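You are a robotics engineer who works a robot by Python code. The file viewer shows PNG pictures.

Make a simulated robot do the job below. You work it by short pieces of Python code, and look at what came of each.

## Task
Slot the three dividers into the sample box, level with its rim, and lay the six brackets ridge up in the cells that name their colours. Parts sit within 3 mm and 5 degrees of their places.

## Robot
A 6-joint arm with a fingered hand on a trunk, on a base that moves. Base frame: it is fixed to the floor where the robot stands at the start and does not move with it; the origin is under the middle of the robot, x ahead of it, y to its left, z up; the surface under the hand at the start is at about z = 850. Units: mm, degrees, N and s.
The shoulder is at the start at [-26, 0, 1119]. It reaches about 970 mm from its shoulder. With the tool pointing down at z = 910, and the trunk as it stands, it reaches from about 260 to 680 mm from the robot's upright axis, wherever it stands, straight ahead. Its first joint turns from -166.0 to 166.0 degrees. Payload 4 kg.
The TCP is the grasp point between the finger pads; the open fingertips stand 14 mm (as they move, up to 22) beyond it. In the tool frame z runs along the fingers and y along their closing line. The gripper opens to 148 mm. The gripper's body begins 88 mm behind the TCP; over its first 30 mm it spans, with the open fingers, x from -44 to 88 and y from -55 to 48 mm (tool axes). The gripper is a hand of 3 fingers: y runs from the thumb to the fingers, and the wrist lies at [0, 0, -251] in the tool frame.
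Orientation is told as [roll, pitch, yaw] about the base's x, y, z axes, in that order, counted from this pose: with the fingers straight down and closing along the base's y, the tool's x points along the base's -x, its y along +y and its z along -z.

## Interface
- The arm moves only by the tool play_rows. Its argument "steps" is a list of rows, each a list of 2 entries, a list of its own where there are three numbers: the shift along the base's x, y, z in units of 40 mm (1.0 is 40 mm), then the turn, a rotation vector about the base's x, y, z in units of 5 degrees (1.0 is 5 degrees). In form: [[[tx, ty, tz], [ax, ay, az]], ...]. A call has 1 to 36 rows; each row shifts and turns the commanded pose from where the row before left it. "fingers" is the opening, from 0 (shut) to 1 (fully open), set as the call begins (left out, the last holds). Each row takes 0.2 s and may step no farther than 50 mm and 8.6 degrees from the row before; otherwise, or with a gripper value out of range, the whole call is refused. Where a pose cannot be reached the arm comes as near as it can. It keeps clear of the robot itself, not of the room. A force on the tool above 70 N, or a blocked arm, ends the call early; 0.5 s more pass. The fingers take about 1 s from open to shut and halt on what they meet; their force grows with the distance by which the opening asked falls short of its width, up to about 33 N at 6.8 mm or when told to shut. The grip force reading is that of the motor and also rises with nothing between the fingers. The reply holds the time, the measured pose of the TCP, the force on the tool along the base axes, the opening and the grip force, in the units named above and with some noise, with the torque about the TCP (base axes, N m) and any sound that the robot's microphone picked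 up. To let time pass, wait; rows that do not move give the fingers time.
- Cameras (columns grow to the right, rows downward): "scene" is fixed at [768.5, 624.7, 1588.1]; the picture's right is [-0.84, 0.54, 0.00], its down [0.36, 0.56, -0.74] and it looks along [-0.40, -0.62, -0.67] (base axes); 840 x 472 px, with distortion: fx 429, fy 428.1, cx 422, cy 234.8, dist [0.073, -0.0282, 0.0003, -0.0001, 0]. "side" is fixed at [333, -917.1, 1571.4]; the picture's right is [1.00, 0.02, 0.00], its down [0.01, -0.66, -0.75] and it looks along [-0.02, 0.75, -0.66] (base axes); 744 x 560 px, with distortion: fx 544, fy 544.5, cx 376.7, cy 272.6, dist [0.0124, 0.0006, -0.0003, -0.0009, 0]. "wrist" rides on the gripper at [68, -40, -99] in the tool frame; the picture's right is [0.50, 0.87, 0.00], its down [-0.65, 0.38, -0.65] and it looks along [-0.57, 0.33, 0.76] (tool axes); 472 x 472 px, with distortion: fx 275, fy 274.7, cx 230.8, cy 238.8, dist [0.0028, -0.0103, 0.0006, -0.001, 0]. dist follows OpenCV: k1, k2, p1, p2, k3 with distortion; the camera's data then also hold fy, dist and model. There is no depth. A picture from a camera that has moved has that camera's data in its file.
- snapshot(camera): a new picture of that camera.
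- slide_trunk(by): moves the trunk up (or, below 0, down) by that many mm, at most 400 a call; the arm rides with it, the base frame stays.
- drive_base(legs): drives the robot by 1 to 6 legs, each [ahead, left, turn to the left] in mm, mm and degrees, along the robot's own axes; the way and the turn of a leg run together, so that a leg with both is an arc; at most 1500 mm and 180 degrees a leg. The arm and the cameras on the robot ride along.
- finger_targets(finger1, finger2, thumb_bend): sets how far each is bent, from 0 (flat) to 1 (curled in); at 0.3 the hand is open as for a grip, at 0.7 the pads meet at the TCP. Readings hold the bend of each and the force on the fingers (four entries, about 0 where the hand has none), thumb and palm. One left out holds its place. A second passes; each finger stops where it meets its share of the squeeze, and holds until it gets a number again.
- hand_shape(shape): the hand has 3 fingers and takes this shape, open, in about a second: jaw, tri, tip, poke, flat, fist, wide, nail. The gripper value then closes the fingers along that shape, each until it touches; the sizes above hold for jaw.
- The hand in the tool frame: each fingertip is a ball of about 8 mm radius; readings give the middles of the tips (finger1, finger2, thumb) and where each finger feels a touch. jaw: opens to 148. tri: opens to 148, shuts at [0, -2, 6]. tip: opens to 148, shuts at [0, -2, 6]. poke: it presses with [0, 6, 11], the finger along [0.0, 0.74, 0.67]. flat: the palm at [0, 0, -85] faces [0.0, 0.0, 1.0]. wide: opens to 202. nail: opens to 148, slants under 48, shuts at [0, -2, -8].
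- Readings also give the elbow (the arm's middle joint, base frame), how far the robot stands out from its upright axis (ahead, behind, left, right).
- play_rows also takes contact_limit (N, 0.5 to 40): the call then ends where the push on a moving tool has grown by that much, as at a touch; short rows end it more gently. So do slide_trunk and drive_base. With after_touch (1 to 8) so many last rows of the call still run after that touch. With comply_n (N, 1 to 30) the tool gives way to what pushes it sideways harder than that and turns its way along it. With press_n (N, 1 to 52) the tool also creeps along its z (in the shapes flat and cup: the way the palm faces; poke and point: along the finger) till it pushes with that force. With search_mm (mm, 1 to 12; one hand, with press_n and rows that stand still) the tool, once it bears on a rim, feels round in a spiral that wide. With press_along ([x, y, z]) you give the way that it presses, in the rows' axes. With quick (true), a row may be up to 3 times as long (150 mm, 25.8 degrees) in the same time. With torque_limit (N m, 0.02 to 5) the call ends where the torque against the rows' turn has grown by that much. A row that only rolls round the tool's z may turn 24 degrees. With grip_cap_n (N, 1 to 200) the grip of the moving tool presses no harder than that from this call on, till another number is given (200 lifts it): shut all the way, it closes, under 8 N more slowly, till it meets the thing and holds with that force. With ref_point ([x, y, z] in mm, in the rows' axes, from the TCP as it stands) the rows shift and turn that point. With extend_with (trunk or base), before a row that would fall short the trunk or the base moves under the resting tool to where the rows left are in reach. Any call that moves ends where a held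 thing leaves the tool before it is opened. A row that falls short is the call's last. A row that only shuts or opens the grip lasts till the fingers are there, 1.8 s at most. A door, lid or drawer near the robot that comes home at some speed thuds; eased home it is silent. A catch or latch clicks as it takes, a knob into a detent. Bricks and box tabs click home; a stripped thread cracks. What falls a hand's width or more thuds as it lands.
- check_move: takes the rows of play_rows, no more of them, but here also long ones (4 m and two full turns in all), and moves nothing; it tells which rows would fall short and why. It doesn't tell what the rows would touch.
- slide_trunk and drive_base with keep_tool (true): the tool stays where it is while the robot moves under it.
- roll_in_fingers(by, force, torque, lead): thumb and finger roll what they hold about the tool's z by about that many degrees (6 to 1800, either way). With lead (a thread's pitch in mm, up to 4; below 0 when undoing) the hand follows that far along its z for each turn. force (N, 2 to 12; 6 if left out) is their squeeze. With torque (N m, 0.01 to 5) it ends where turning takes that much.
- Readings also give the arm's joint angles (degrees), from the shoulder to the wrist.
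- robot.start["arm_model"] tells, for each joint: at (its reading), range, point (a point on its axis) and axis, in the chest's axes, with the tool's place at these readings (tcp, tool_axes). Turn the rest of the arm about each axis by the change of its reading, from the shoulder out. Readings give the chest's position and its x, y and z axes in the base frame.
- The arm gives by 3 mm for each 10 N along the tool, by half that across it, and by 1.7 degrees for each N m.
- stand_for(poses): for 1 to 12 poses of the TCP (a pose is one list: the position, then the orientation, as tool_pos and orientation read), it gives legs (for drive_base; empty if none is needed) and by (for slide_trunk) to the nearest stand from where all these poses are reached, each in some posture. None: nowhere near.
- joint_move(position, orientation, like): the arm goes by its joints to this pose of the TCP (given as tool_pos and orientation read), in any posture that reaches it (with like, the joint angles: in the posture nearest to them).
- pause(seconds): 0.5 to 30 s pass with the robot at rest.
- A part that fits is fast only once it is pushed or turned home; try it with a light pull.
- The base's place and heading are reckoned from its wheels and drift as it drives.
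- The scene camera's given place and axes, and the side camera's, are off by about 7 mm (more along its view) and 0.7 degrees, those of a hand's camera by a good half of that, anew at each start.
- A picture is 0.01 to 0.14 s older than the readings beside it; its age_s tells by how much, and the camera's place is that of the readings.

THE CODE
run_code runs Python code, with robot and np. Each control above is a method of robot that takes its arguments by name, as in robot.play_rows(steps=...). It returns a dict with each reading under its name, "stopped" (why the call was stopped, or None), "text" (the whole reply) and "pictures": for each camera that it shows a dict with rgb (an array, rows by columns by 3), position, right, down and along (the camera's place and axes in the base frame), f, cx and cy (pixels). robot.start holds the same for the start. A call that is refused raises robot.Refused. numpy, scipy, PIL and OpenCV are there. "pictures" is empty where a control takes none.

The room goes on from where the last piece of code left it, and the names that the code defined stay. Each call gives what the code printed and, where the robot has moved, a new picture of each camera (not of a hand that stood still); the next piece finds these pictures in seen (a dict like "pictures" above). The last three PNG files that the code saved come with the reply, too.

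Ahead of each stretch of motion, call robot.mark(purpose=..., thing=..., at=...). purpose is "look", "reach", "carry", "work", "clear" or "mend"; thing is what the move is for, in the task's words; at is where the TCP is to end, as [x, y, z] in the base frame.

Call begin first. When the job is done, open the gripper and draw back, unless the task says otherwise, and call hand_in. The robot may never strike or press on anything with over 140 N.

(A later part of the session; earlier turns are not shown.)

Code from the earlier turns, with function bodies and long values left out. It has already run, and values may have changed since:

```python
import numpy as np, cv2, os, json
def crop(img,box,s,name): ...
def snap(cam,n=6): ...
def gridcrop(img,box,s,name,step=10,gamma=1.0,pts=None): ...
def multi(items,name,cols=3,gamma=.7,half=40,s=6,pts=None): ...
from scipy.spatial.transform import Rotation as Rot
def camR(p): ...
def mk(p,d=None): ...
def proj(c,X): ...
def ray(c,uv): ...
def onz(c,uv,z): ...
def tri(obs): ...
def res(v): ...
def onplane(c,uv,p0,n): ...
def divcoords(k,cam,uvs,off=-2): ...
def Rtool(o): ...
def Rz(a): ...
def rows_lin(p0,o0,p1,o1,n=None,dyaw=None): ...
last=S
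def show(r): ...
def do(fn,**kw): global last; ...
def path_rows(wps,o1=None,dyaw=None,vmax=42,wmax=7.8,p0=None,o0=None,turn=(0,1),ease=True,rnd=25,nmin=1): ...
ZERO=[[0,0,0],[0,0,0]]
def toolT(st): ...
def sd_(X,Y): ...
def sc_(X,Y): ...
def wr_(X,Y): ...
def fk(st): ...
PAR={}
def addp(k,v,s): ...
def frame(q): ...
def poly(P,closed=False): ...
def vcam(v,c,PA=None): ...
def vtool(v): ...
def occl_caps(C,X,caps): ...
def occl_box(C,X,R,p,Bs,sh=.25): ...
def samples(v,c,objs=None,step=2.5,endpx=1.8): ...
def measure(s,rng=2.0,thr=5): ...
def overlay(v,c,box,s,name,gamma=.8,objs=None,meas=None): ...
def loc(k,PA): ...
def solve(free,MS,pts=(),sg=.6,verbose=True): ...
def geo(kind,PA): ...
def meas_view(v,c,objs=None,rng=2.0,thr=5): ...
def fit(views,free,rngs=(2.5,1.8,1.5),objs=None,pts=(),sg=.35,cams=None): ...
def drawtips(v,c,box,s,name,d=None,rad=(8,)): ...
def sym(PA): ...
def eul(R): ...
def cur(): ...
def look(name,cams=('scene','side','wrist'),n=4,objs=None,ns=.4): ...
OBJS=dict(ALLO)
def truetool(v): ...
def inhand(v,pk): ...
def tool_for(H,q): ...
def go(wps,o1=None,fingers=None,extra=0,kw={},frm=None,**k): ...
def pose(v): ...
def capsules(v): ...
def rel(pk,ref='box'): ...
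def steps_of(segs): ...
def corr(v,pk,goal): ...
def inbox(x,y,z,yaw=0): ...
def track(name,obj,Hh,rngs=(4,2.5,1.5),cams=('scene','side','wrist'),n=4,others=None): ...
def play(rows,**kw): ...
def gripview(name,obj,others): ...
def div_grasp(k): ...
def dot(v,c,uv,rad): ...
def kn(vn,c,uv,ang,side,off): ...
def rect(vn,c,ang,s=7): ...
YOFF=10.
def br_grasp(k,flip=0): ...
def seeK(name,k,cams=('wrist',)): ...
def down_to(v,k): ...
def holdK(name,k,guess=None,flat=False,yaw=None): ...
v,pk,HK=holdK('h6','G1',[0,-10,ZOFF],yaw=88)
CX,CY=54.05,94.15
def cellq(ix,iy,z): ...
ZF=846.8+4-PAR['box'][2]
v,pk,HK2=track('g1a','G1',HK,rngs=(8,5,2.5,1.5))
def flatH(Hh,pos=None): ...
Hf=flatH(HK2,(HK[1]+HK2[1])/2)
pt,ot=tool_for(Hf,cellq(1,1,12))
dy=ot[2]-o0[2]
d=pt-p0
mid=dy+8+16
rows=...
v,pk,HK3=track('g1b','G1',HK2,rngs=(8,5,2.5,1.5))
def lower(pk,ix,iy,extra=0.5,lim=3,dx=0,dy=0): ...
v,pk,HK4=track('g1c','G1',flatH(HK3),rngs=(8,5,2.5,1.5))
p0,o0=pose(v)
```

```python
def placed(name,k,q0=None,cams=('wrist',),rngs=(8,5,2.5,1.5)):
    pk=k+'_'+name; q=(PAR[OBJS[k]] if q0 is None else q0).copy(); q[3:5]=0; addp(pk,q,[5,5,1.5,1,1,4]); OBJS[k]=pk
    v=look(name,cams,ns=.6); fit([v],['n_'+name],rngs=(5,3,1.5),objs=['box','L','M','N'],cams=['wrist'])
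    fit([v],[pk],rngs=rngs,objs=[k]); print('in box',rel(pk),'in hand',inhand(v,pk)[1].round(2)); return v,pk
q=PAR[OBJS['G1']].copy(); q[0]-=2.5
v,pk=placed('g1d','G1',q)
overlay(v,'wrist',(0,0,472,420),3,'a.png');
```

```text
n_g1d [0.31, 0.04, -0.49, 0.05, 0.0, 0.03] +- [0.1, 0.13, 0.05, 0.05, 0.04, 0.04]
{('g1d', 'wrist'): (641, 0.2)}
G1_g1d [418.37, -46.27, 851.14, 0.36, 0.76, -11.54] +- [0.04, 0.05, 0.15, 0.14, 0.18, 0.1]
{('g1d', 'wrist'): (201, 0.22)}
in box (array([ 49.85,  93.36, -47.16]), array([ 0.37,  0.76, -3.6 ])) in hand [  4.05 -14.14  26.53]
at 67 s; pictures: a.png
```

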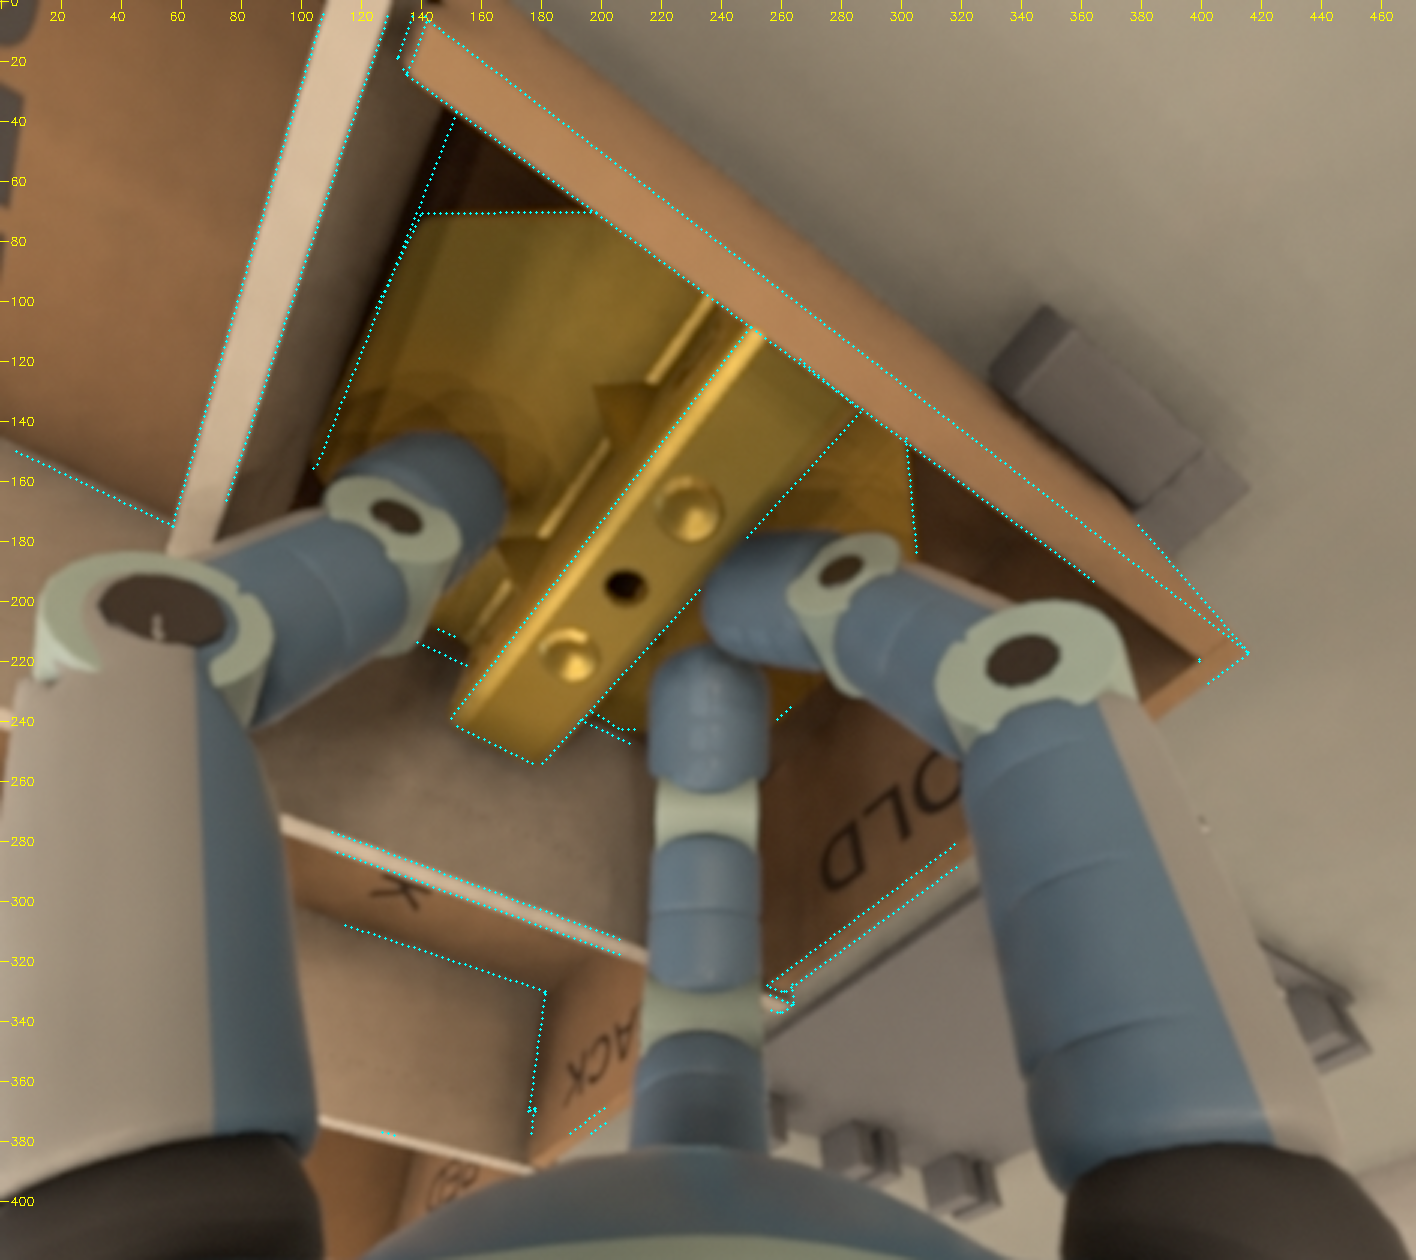

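```python
p0,o0=pose(v); Rb=Rz(PAR['box'][5]); d=Rb@np.array([11.0,-.5,1.])
robot.mark(purpose='mend',thing='gold bracket',at=(p0+d).tolist())
r=play(steps_of([(d,[0,0,0],3)]),contact_limit=3)
q=PAR[OBJS['G1']].copy(); q[:2]+=(Rb@[3.5,0,0])[:2]; q[5]+=1
v,pk=placed('g1e','G1',q)
overlay(v,'wrist',(0,0,472,420),3,'a.png');
```

```text
{'stopped': None, 'time_s': 68.4, 'tool_pos': [441.4, -53.6, 878.1], 'orientation': [-0.1, 0.0, -94.3], 'contact_force': [-2.5, 0.6, 0.5], 'ft_torque': [0.01, 0.07, -0.01], 'grip_width': 23.1, 'finger_force': 1.2, 'bend': [0.68, 0.68, 0.58], 'finger forces': [0.0, 0.0, 0.0, 0.0, 2.7, 0.0], 'fingertips': [[9.5, 5.5, 6.3], [-10.6, 5.9, 6.2], [-0.4, -31.5, 6.2]], 'touch': [None, None, [0.6, -24.4, 6.4]], 'joint angles': [6.6, 28.4, 0.0, 110.8, 1.9, 33.1, -3.9], "joints allow a turn about the tool's z of": [170.0, -170.0], 'robot x, y, heading': [-0.8, -1.6, -0.1], 'chest position': [-56.6, 1.1, 1124.2]}
now [442.32 -53.44 879.15] [ -0.     0.13 -94.27] rows 3
n_g1e [0.69, -1.31, 0.08, 0.04, 0.09, 0.02] +- [0.16, 0.17, 0.09, 0.06, 0.06, 0.05]
{('g1e', 'wrist'): (459, 0.24)}
G1_g1e [423.32, -46.26, 848.0, 3.69, 0.56, -9.31] +- [0.09, 0.12, 0.27, 0.19, 0.26, 0.17]
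{('g1e', 'wrist'): (73, 0.39)}
in box (array([ 54.76,  94.06, -50.3 ]), array([ 3.69,  0.55, -1.36])) in hand [  4.7  -19.46  30.31]
at 68 s; pictures: scene, wrist, side, a.png
```

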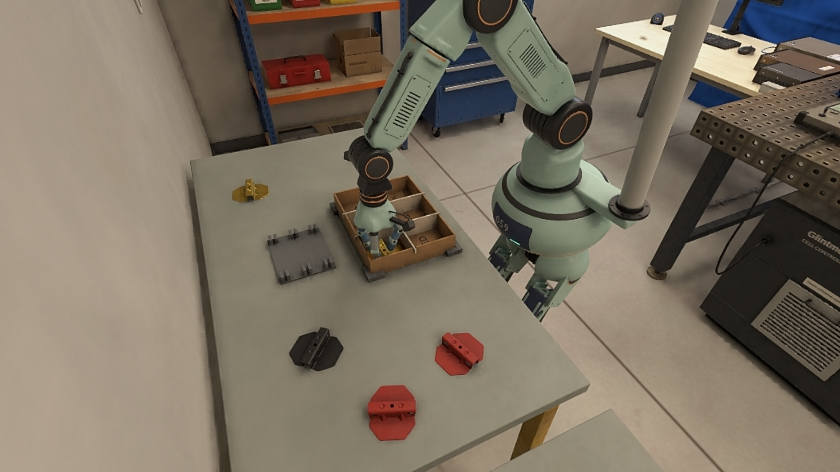

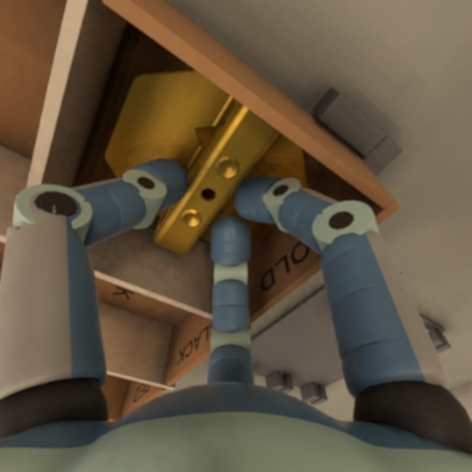

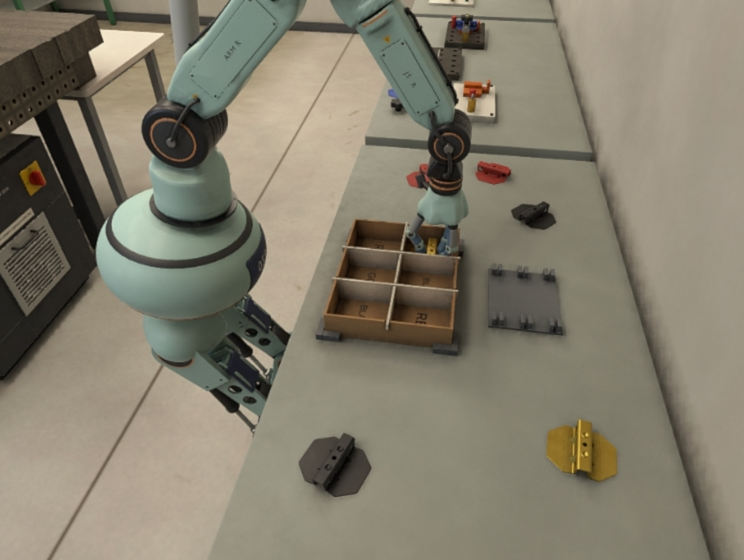

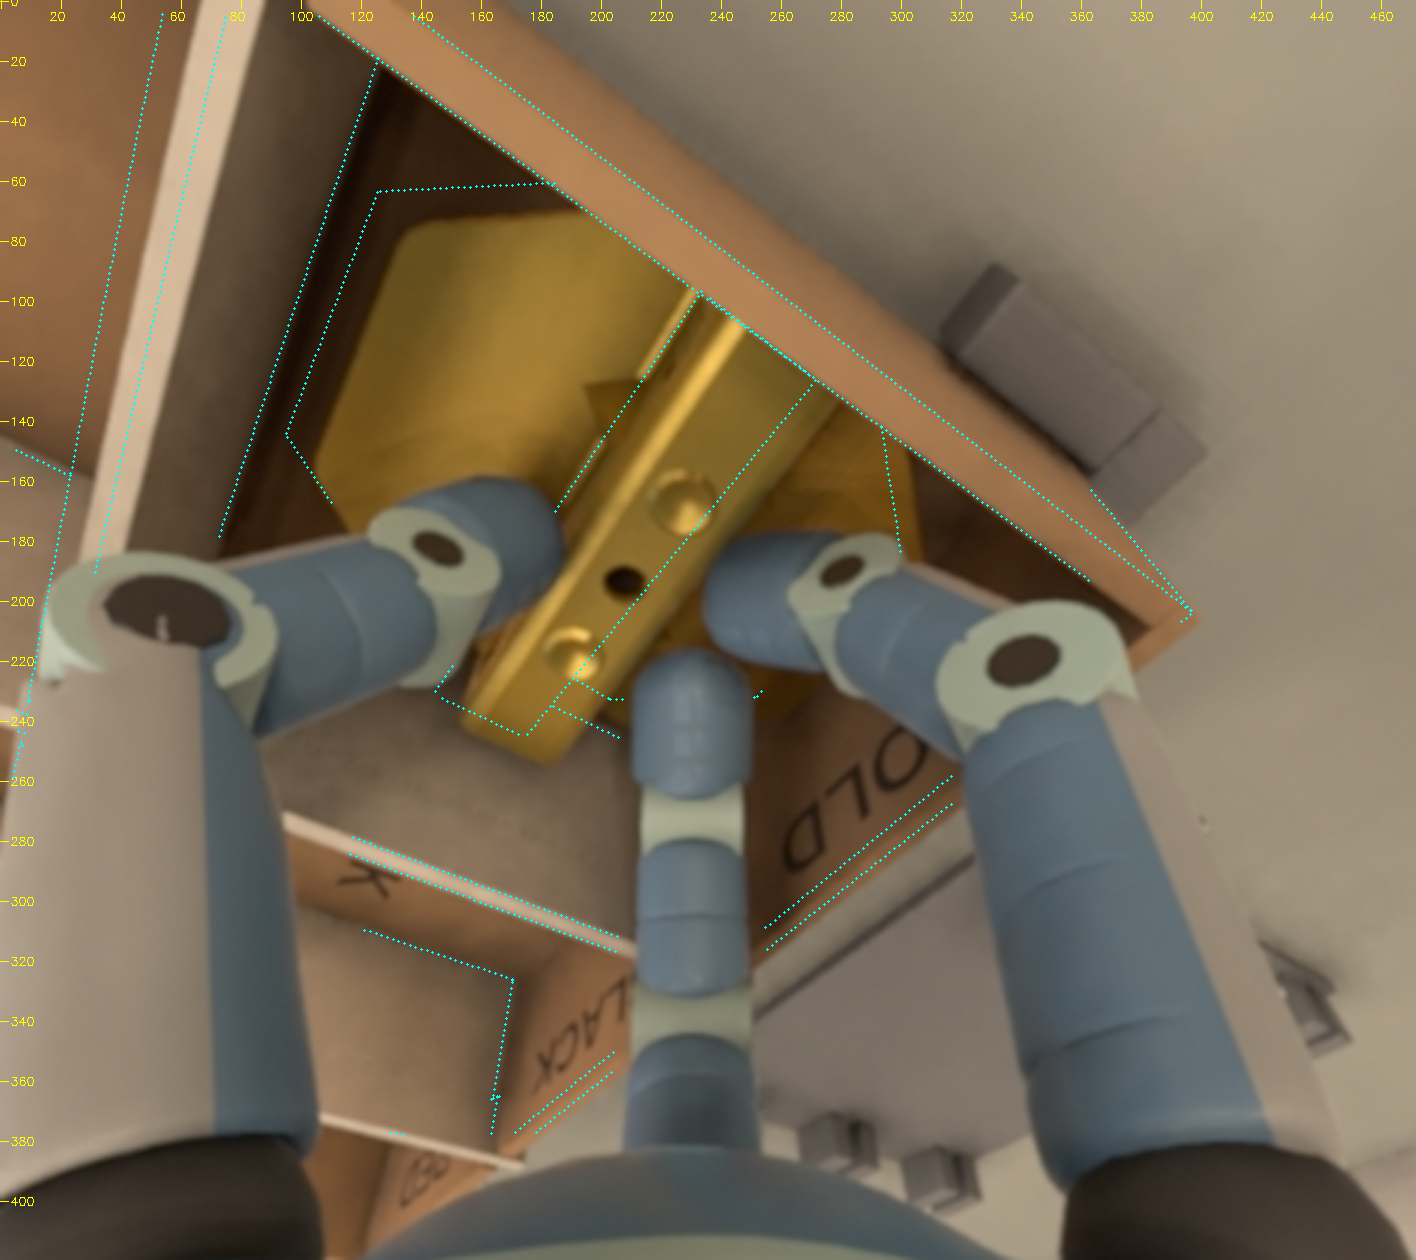

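```python
def dup(k,name,sig):
    pk=k+'_'+name; addp(pk,PAR[OBJS[k]],sig); OBJS[k]=pk; return pk
def survey(name,ks=('box','L','M','N'),cams=('scene','side','wrist'),rngs=(3,2,1.5),n=4):
    S_={'box':[2,2,.05,.02,.02,.5],'L':[2,2,.4,.2,2,.5],'M':[2,2,.4,.2,2,.5],'N':[2,2,.4,.2,2,.5]}
    pks=[dup(k,name,S_[k]) for k in ks]; v=look(name,cams,n=n,ns=.6)
    fit([v],pks,rngs=(2,1.5),objs=list(ks),cams=[c for c in cams if c!='wrist'])
    return v,pks
v,pks=survey('s1')
for pk in pks: print(pk,rel(pk))
overlay(v,'side',(310,200,480,365),7,'b.png',objs=['box','L','M','N']);
```

```text
box_s1 [357.22, -132.71, 898.3, -0.0, 0.01, -7.96] +- [0.1, 0.2, 0.05, 0.02, 0.02, 0.06]
L_s1 [357.33, -132.39, 897.77, 0.16, 2.47, -7.76] +- [0.28, 1.49, 0.39, 0.19, 0.61, 0.1]
M_s1 [349.86, -179.89, 898.32, 0.16, 0.13, 82.28] +- [0.42, 0.42, 0.26, 0.16, 0.9, 0.25]
N_s1 [361.88, -85.75, 897.9, 0.06, -1.25, 82.11] +- [0.56, 0.45, 0.27, 0.16, 0.86, 0.28]
{('s1', 'scene'): (222, 0.14), ('s1', 'side'): (576, 0.27)}
box_s1 (array([ 1.24, -0.7 , -0.01]), array([-0.  ,  0.  , -0.02]))
L_s1 (array([ 1.3 , -0.38, -0.54]), array([0.16, 2.47, 0.19]))
M_s1 (array([ 4.700e-01, -4.845e+01,  1.000e-02]), array([ 0.16,  0.13, 90.23]))
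N_s1 (array([-0.64, 46.45, -0.41]), array([ 6.000e-02, -1.250e+00,  9.006e+01]))
at 68 s; pictures: b.png
```

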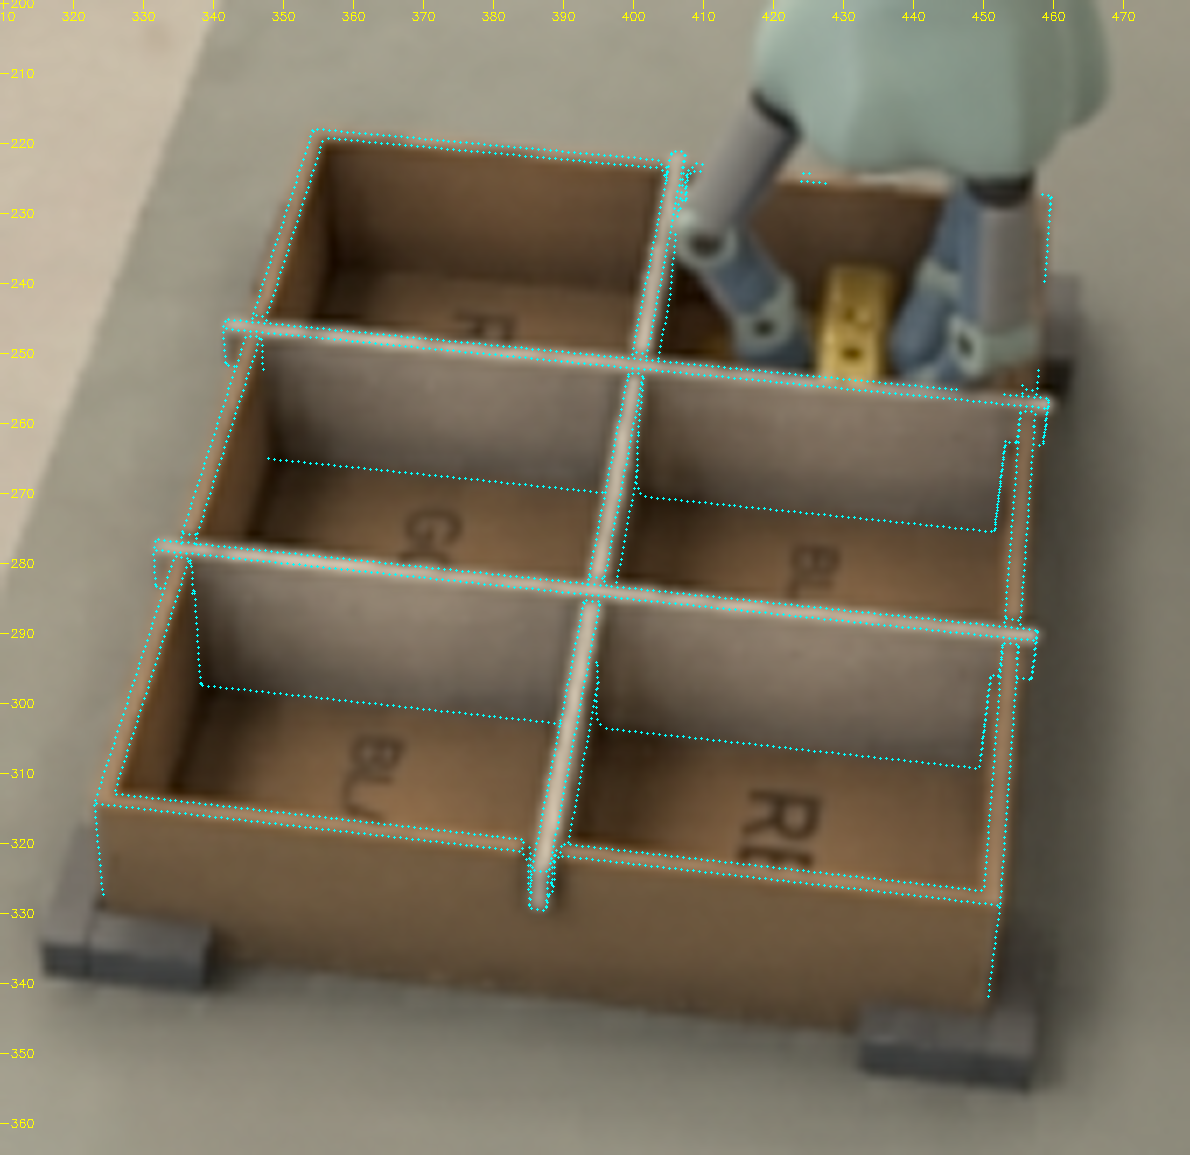

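```python
def rel(pk,ref=None):
    Rb,pb=frame(PAR[OBJS['box']]); Ro,po=frame(PAR[pk]); return (Rb.T@(po-pb)).round(2),Rot.from_matrix(Rb.T@Ro).as_euler('xyz',degrees=True).round(2)
def inbox(x,y,z,yaw=0):
    b=PAR[OBJS['box']]; return np.r_[b[:3]+Rz(b[5])@np.array([x,y,z]),0,0,b[5]+yaw]
addp('G1_s1',inbox(57.3,93.5,ZF,-2.5),[5,5,1,.7,.7,4]); OBJS['G1']='G1_s1'; v['objs']['G1']='G1_s1'
fit([v],['n_s1'],rngs=(5,3,1.5),objs=['box','M','N'],cams=['wrist'])
fit([v],['G1_s1'],rngs=(8,5,2.5,1.5),objs=['G1'],cams=['wrist'])
fit([v],['n_s1','G1_s1']+pks,rngs=(3,1.5),objs=['box','L','M','N','G1'])
for pk in pks+['G1_s1']: print(pk,rel(pk))
print(inhand(v,'G1_s1'))
overlay(v,'wrist',(0,0,472,420),3,'a.png');
```

```text
n_s1 [-0.1, -1.1, 0.45, -0.01, 0.08, 0.03] +- [0.18, 0.13, 0.12, 0.05, 0.06, 0.05]
{('s1', 'wrist'): (477, 0.16)}
G1_s1 [427.99, -47.94, 850.58, -0.2, 0.41, -8.43] +- [0.04, 0.07, 0.18, 0.32, 0.18, 0.1]
{('s1', 'wrist'): (210, 0.25)}
n_s1 [-0.73, -0.93, -0.45, -0.03, 0.03, 0.02] +- [0.2, 0.18, 0.17, 0.06, 0.06, 0.05]
G1_s1 [427.28, -47.69, 851.46, 0.03, 0.31, -8.4] +- [0.12, 0.19, 0.2, 0.3, 0.18, 0.11]
box_s1 [357.21, -132.75, 898.31, -0.0, 0.01, -7.95] +- [0.09, 0.17, 0.05, 0.02, 0.02, 0.04]
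L_s1 [357.13, -132.59, 897.58, 0.0, 2.33, -7.71] +- [0.25, 1.49, 0.35, 0.18, 0.15, 0.07]
M_s1 [349.85, -179.71, 898.21, 0.16, 1.16, 82.2] +- [0.26, 0.34, 0.19, 0.13, 0.58, 0.21]
N_s1 [361.85, -86.21, 898.19, 0.01, -2.44, 82.12] +- [0.56, 0.29, 0.2, 0.14, 0.25, 0.16]
{('s1', 'scene'): (232, 0.13), ('s1', 'side'): (599, 0.26), ('s1', 'wrist'): (906, 0.17)}
box_s1 (array([0., 0., 0.]), array([0., 0., 0.]))
L_s1 (array([-0.1 ,  0.15, -0.73]), array([0.01, 2.32, 0.23]))
M_s1 (array([ -0.8 , -47.52,  -0.1 ]), array([ 0.15,  1.16, 90.15]))
N_s1 (array([-1.84, 46.74, -0.11]), array([-0.  , -2.44, 90.06]))
G1_s1 (array([ 57.64,  93.94, -46.84]), array([ 0.03,  0.3 , -0.45]))
(array([[-0.07183178,  0.9974157 ,  0.00145539],
       [ 0.99740743,  0.07182472,  0.00442953],
       [ 0.00431355,  0.0017698 , -0.99998913]]), array([  4.03715033, -14.17798339,  27.40566763]))
at 68 s; pictures: a.png
```

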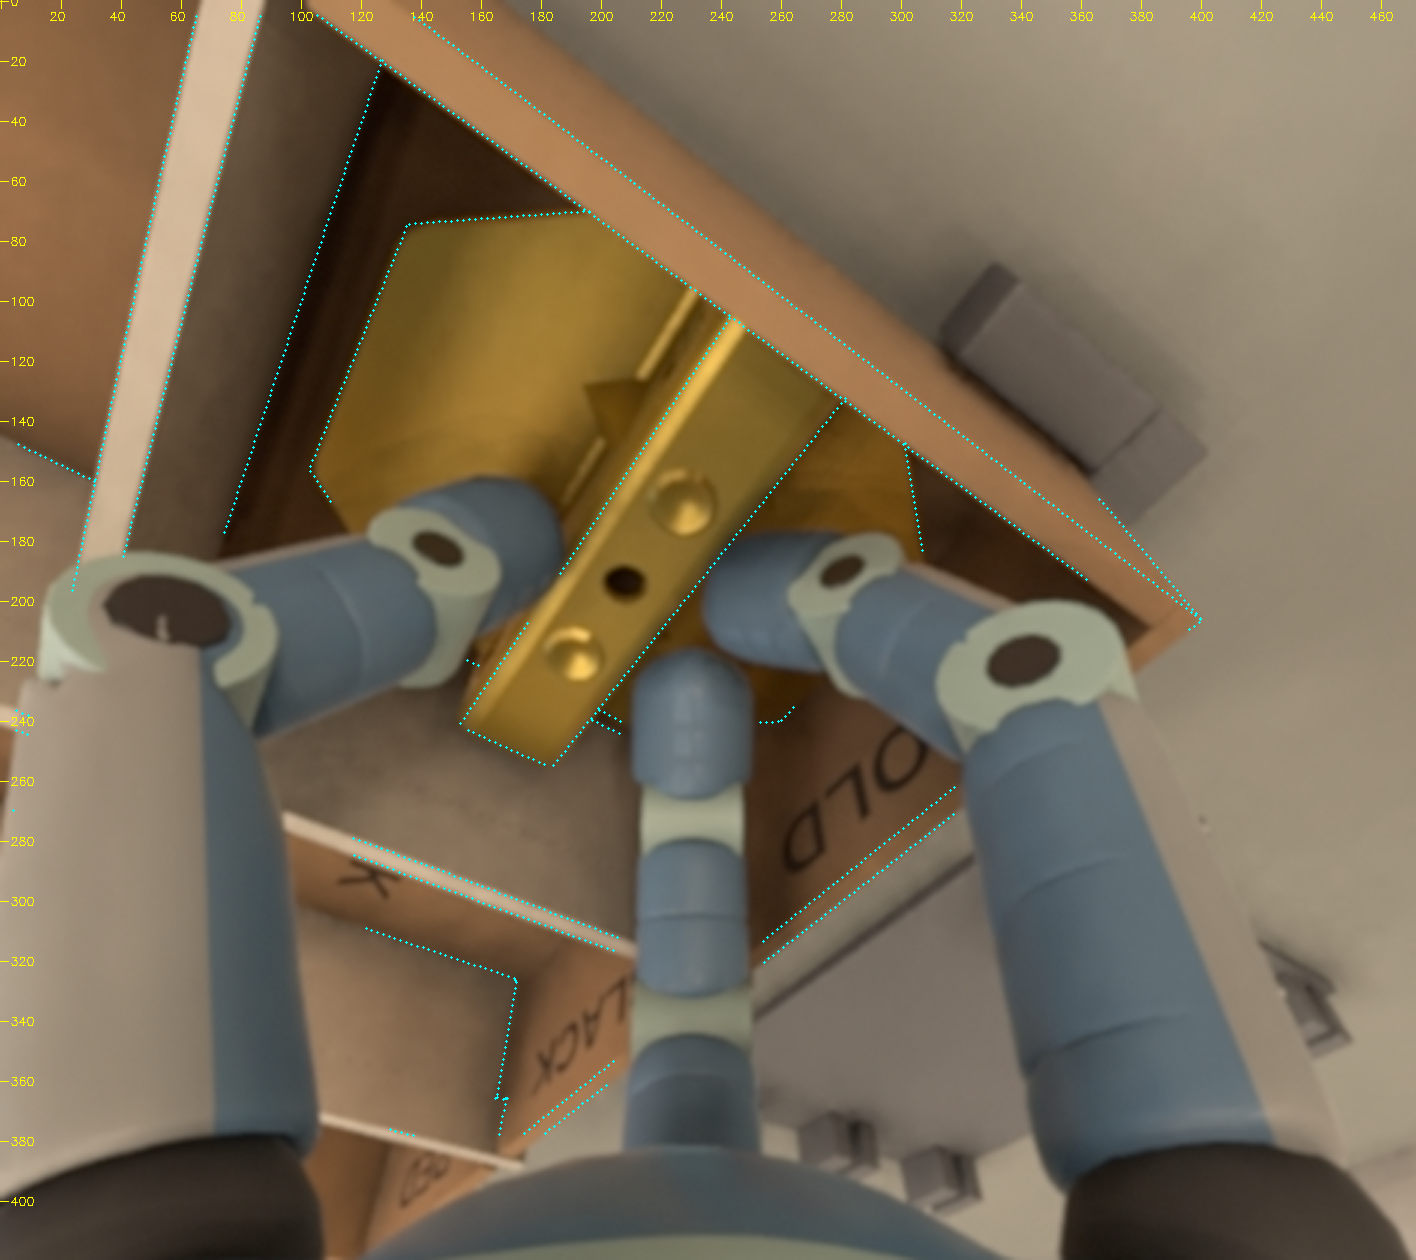

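```python
p0,o0=pose(v); d=Rb@np.array([-6.8,0,0.])
robot.mark(purpose='mend',thing='gold bracket',at=(p0+d).tolist())
r=play(steps_of([(d,[0,0,0],2)]),contact_limit=4)
v,pk=placed('g1f','G1',inbox(54.5,94,ZF,0))
overlay(v,'wrist',(0,0,472,420),3,'a.png');
```

```text
{'stopped': None, 'time_s': 69.3, 'tool_pos': [437.0, -51.3, 878.9], 'orientation': [0.1, 0.1, -94.3], 'contact_force': [-0.5, -0.1, 0.0], 'ft_torque': [0.0, 0.03, 0.02], 'grip_width': 21.9, 'finger_force': 0.3, 'bend': [0.68, 0.68, 0.56], 'finger forces': [0.4, 0.1, 0.1, 0.0, 0.1, 0.0], 'fingertips': [[9.5, 5.5, 6.3], [-10.6, 5.9, 6.2], [-0.1, -29.0, 4.2]], 'touch': [[10.8, -1.0, 6.5], None, None], 'joint angles': [6.6, 27.6, 0.0, 112.2, 1.9, 32.2, -3.9], "joints allow a turn about the tool's z of": [170.0, -170.0], 'robot x, y, heading': [-0.7, -1.6, -0.1], 'chest position': [-56.2, 1.0, 1124.3]}
now [436.12 -51.25 879.39] [ 9.000e-02  1.500e-01 -9.432e+01] rows 2
n_g1f [-0.54, 0.16, 0.16, 0.02, 0.02, -0.01] +- [0.09, 0.12, 0.05, 0.04, 0.04, 0.03]
{('g1f', 'wrist'): (691, 0.13)}
G1_g1f [423.43, -46.41, 851.66, -0.07, 0.42, -6.59] +- [0.06, 0.07, 0.19, 0.4, 0.18, 0.11]
{('g1f', 'wrist'): (184, 0.27)}
in box (array([ 53.64,  94.67, -46.63]), array([-0.07,  0.41,  1.36])) in hand [  4.31 -12.62  27.8 ]
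at 70 s; pictures: scene, wrist, side, a.png
```

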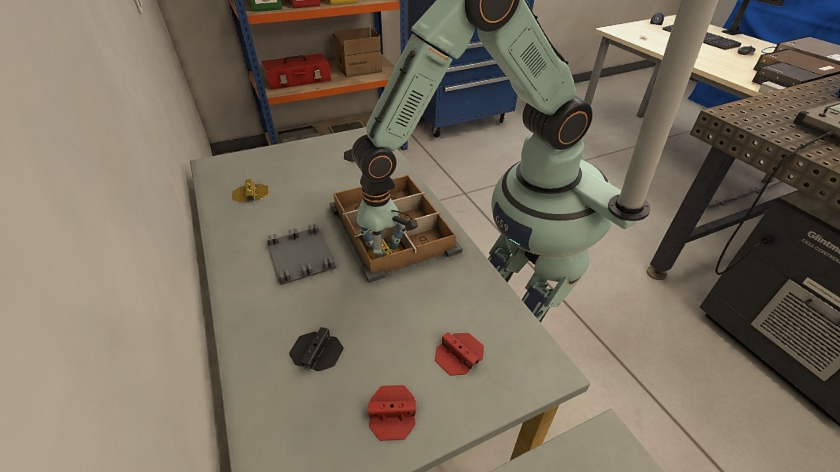

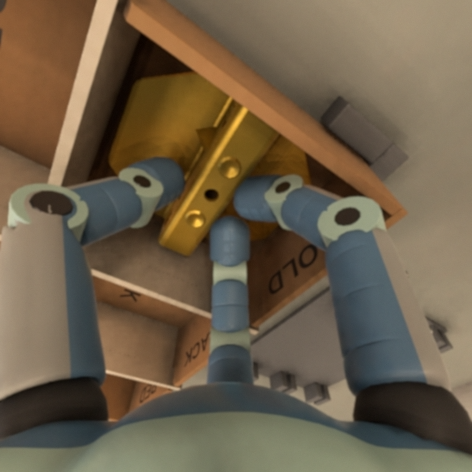

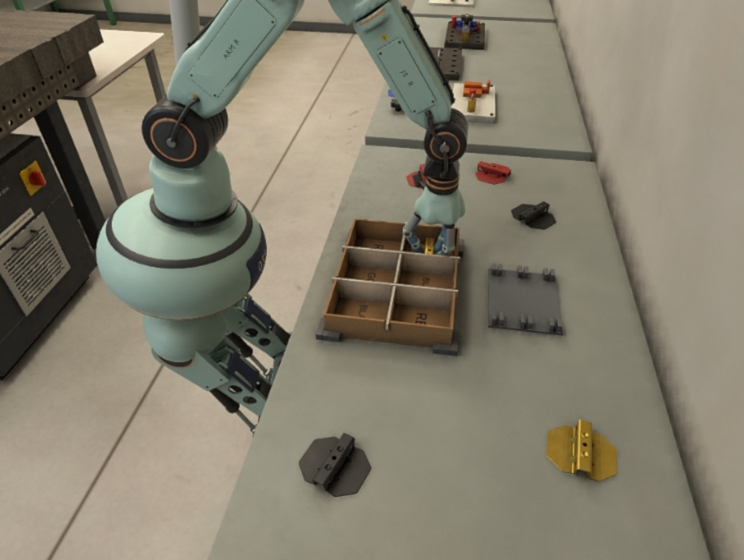

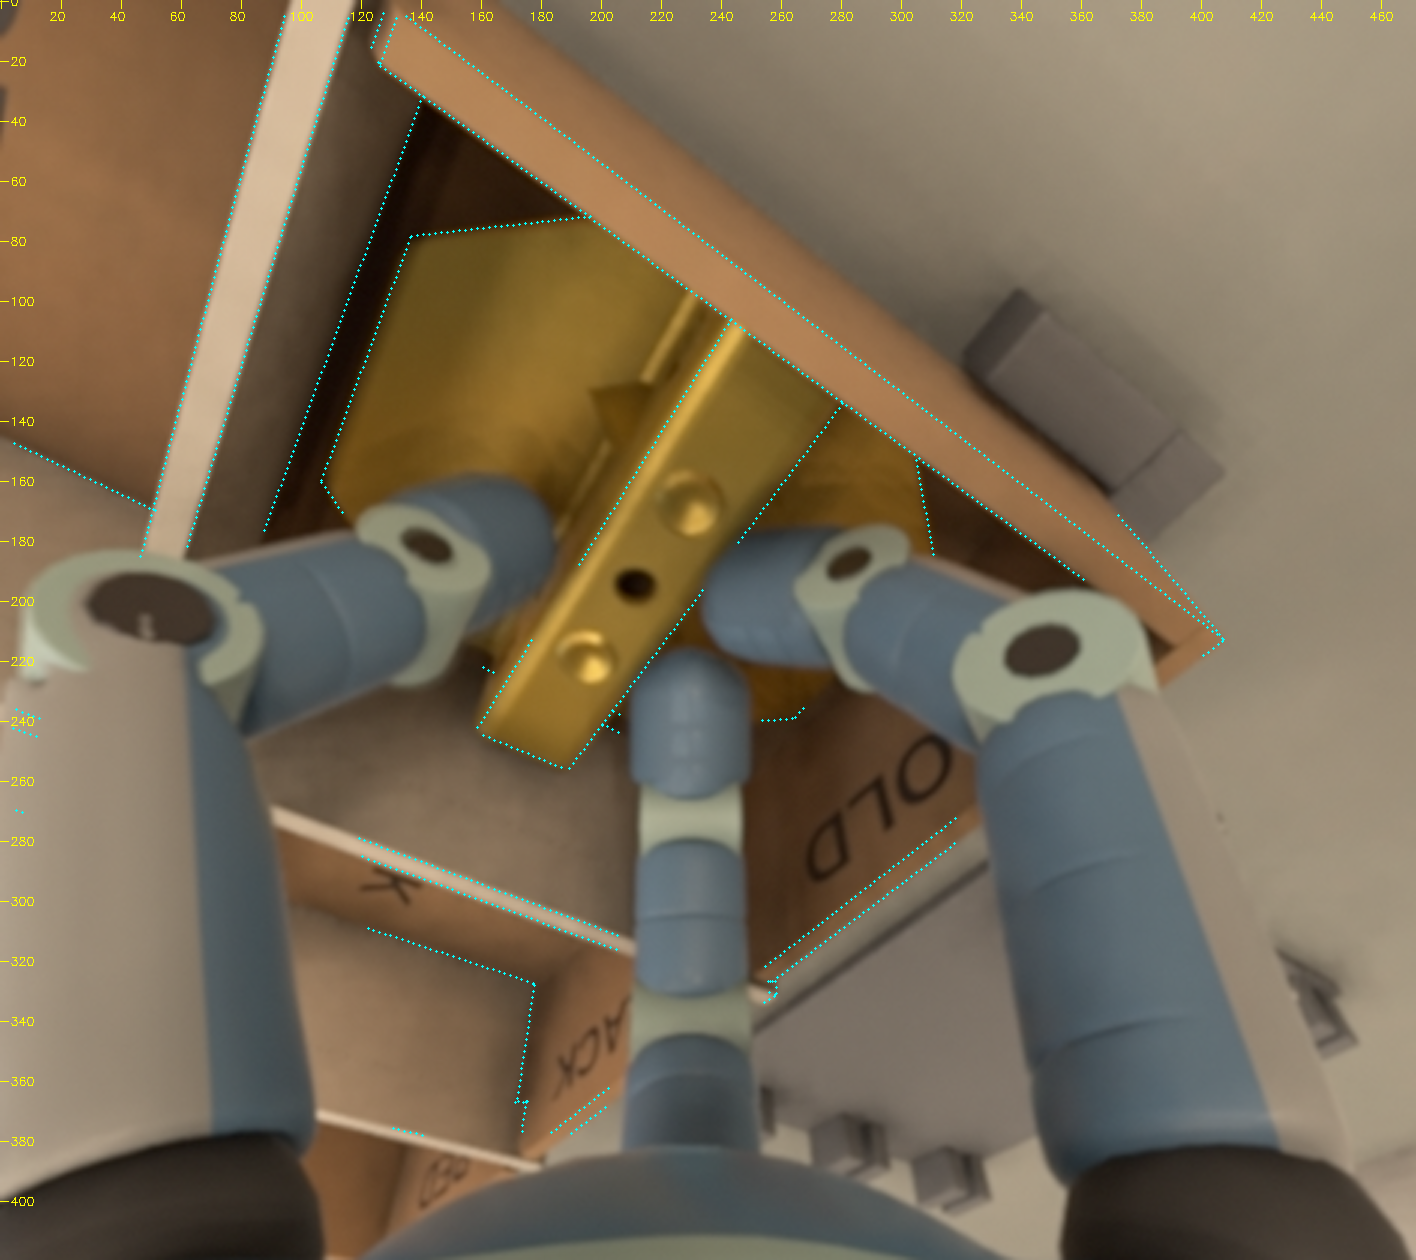

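```python
ZOFF=25.5
def br_grasp(k,flip=0):
    q=PAR[OBJS[k]]; psi=q[5]-90+flip; t=q[:3]+Rtool([0,0,psi])@np.array([0,YOFF,0]); t[2]=846.8+ZOFF; return t,psi
p0,o0=pose(v)
robot.mark(purpose='clear',thing='gold bracket',at=(p0+[0,0,48]).tolist())
d=Rb@np.array([1.,0,0])
r=play(steps_of([([d[0],d[1],6],[0,0,0],1),([0,0,42],[0,0,0],2)]))
```

```text
{'stopped': None, 'time_s': 70.8, 'tool_pos': [440.0, -55.1, 927.1], 'orientation': [0.1, 0.1, -94.3], 'contact_force': [0.3, -0.1, 0.7], 'ft_torque': [0.0, 0.05, 0.01], 'grip_width': 23.2, 'finger_force': 0.1, 'bend': [0.68, 0.68, 0.58], 'finger forces': [0.0, 0.0, 0.1, 0.0, 0.1, 0.1], 'fingertips': [[9.5, 5.5, 6.3], [-9.6, 4.8, 5.7], [0.2, -31.4, 6.1]], 'joint angles': [7.0, 22.5, 0.0, 110.9, 1.8, 38.7, -4.0], "joints allow a turn about the tool's z of": [170.0, -170.0], 'robot x, y, heading': [-0.8, -1.6, -0.1], 'chest position': [-56.2, 1.0, 1124.2]}
now [438.74 -54.87 924.61] [ 7.000e-02  1.100e-01 -9.427e+01] rows 3
at 71 s; pictures: scene, wrist, side
```

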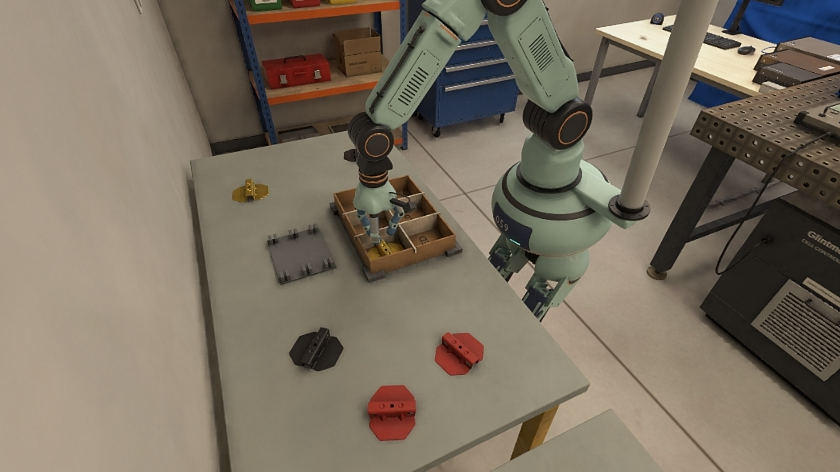

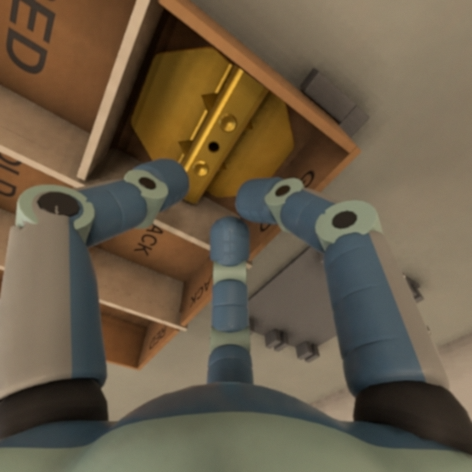

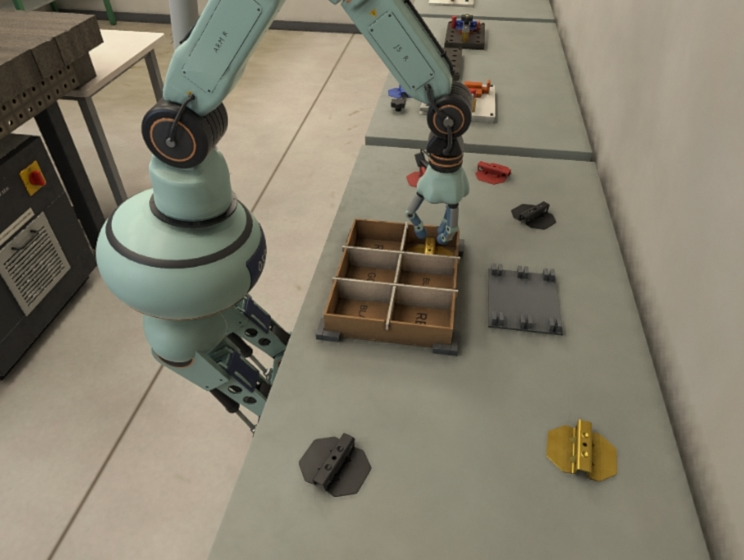

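```python
v,pk=placed('g1g','G1')
p0,o0=pose(v); p0=(p0+np.array(last['tool_pos']))/2
tgt,psi=br_grasp('K2'); print(tgt,psi)
robot.mark(purpose='reach',thing='black bracket',at=tgt.tolist())
rows=path_rows([p0+(tgt-p0)*[.25,.25,0]+[0,0,14],tgt+[0,0,50]-(tgt-p0)*[.12,.12,0],tgt+[0,0,20]],[0,0,psi],p0=p0,o0=o0,vmax=38,turn=(0,.85),rnd=40)
print(robot.check_move(steps=rows+steps_of([([0,0,-20],[0,0,0],1)]))['text'][:80])
r=play(rows,fingers=.33)
v=seeK('preK2','K2')
overlay(v,'wrist',(0,0,472,420),3,'a.png');
```

```text
n_g1g [-0.47, 0.92, -2.03, 0.01, -0.02, -0.04] +- [0.13, 0.13, 0.07, 0.04, 0.04, 0.03]
{('g1g', 'wrist'): (806, 0.13)}
G1_g1g [423.46, -46.49, 850.69, -1.55, 0.9, -6.41] +- [0.05, 0.06, 0.18, 0.18, 0.14, 0.11]
{('g1g', 'wrist'): (238, 0.16)}
in box (array([ 53.69,  94.59, -47.61]), array([-1.55,  0.89,  1.54])) in hand [  6.73 -15.33  76.06]
[674.54048653 102.42918657 872.3       ] -139.806014956752
every row is in reach
fingertips at the last pose, as now bent (base frame): [[6
{'stopped': None, 'time_s': 73.3, 'tool_pos': [675.7, 104.5, 892.4], 'orientation': [-0.2, 0.1, -139.7], 'contact_force': [-0.2, -0.8, 0.2], 'ft_torque': [0.01, -0.03, 0.01], 'grip_width': 48.7, 'finger_force': 0.1, 'bend': [0.57, 0.57, 0.57], 'finger forces': [0.1, 0.1, 0.1, 0.1, 0.1, 0.0], 'fingertips': [[28.4, 16.4, 6.0], [-27.5, 15.9, 6.3], [0.2, -32.5, 5.4]], 'joint angles': [-8.5, 63.2, 0.0, 35.5, -1.0, 73.4, 58.5], "joints allow a turn about the tool's z of": [110.0, -230.0], 'robot x, y, heading': [-0.8, -1.6, -0.1], 'chest position': [-56.5, 0.9, 1124.3]}
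now [673.28 104.1  892.2 ] [-1.0000e-01  1.2000e-01 -1.3982e+02] rows 10
n_preK2 [0.21, -1.29, -1.09, -0.01, -0.03, -0.04] +- [0.2, 0.21, 0.1, 0.07, 0.06, 0.06]
{('preK2', 'wrist'): (238, 0.36)}
bracket in tool [-1.85 -7.25 45.29] [[0.001, 1.0, 0.003], [1.0, -0.001, -0.001], [-0.001, 0.003, -1.0]]
at 73 s; pictures: scene, wrist, side, a.png
```

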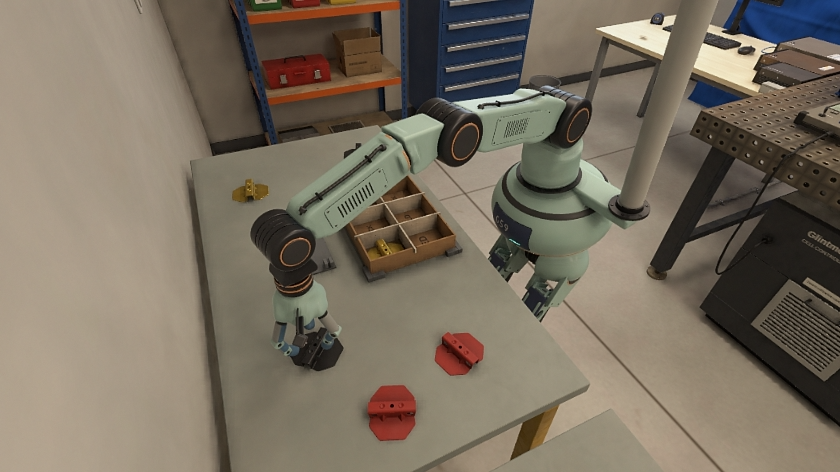

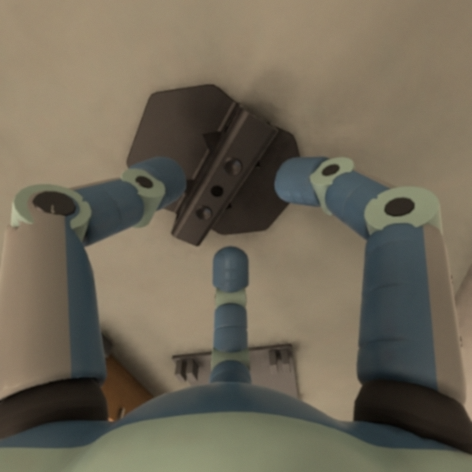

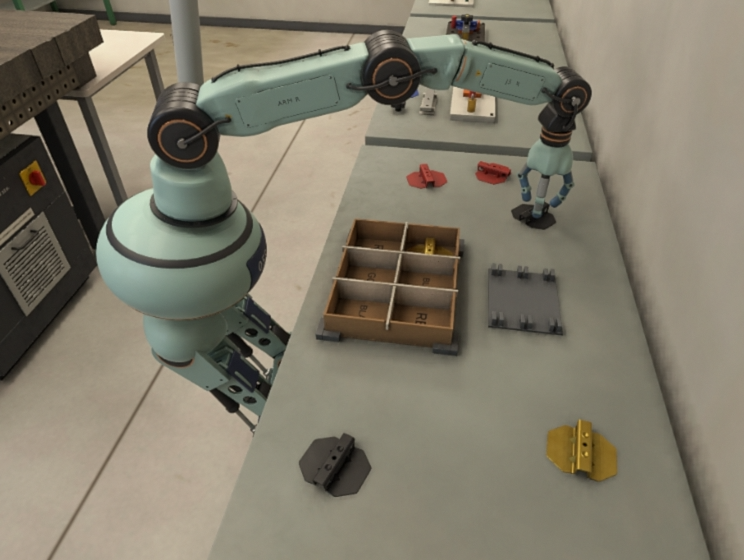

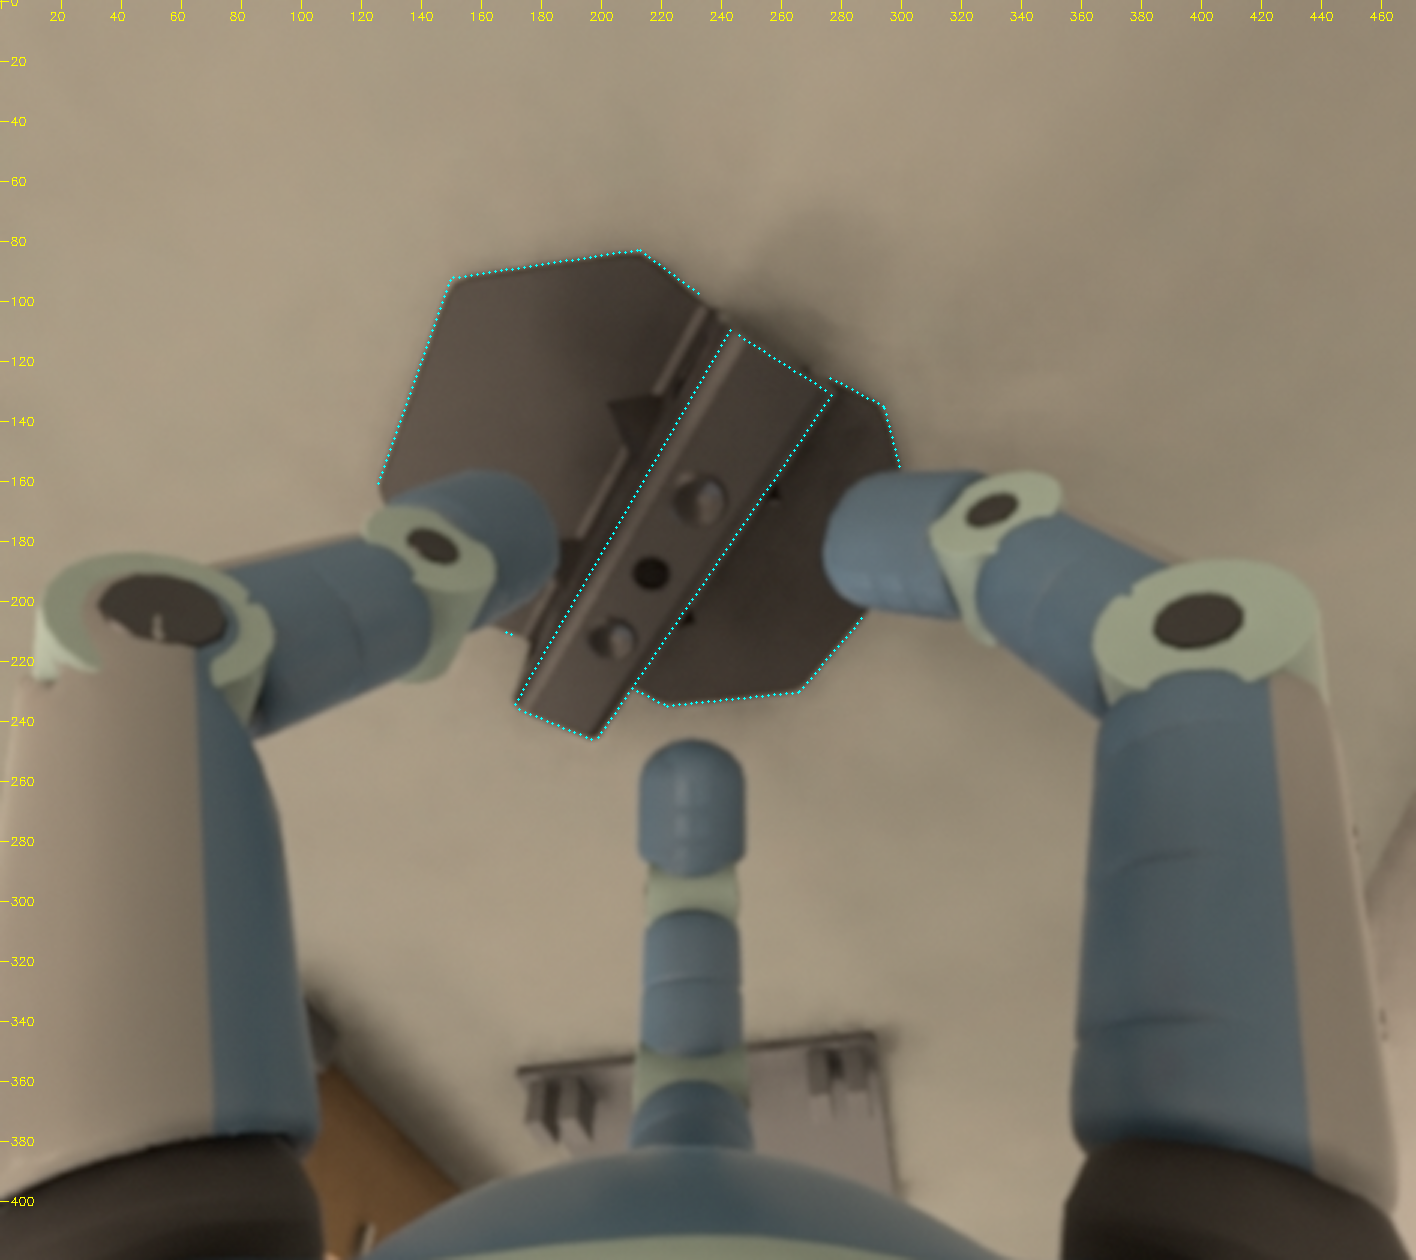

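```python
YOFF=11.
def down_to(v,k):
    R,p=truetool(v); Hh=inhand(v,OBJS[k]); d=R@(Hh[1]-np.array([0,-YOFF,ZOFF])); a=np.degrees(np.arctan2(Hh[0][1,1]*np.sign(Hh[0][0,1]),abs(Hh[0][0,1])))
    print('shift',d.round(2),'turn',round(-a,2)); return d,np.array([0,0,-a])
d,rv=down_to(v,'K2')
r=play(steps_of([([d[0],d[1],d[2]*.3],rv,1),([0,0,d[2]*.7],[0,0,0],2)]))
v=seeK('atK2','K2')
```

```text
shift [  1.03  -4.01 -19.8 ] turn 0.03
{'stopped': None, 'time_s': 74.3, 'tool_pos': [672.9, 99.8, 872.1], 'orientation': [-0.1, 0.2, -139.7], 'contact_force': [-0.9, -0.2, -0.3], 'ft_torque': [0.0, 0.0, 0.02], 'grip_width': 48.7, 'finger_force': 0.0, 'bend': [0.57, 0.57, 0.57], 'finger forces': [0.1, 0.0, 0.0, 0.1, 0.0, 0.1], 'fingertips': [[28.4, 16.4, 6.0], [-27.5, 15.9, 6.3], [0.2, -32.5, 5.4]], 'joint angles': [-8.2, 63.9, 0.0, 37.5, -1.0, 70.7, 58.1], "joints allow a turn about the tool's z of": [110.0, -230.0], 'robot x, y, heading': [-0.8, -1.6, -0.1], 'chest position': [-56.3, 1.0, 1124.3]}
now [672.53 100.15 871.9 ] [-7.0000e-02  1.3000e-01 -1.3976e+02] rows 3
n_atK2 [0.13, -1.18, -0.83, -0.01, -0.04, -0.04] +- [0.18, 0.18, 0.08, 0.06, 0.06, 0.06]
{('atK2', 'wrist'): (266, 0.44)}
bracket in tool [ 1.58 -9.9  24.86] [[-0.001, 1.0, 0.003], [1.0, 0.001, -0.0], [-0.0, 0.003, -1.0]]
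at 74 s; pictures: scene, wrist, side
```

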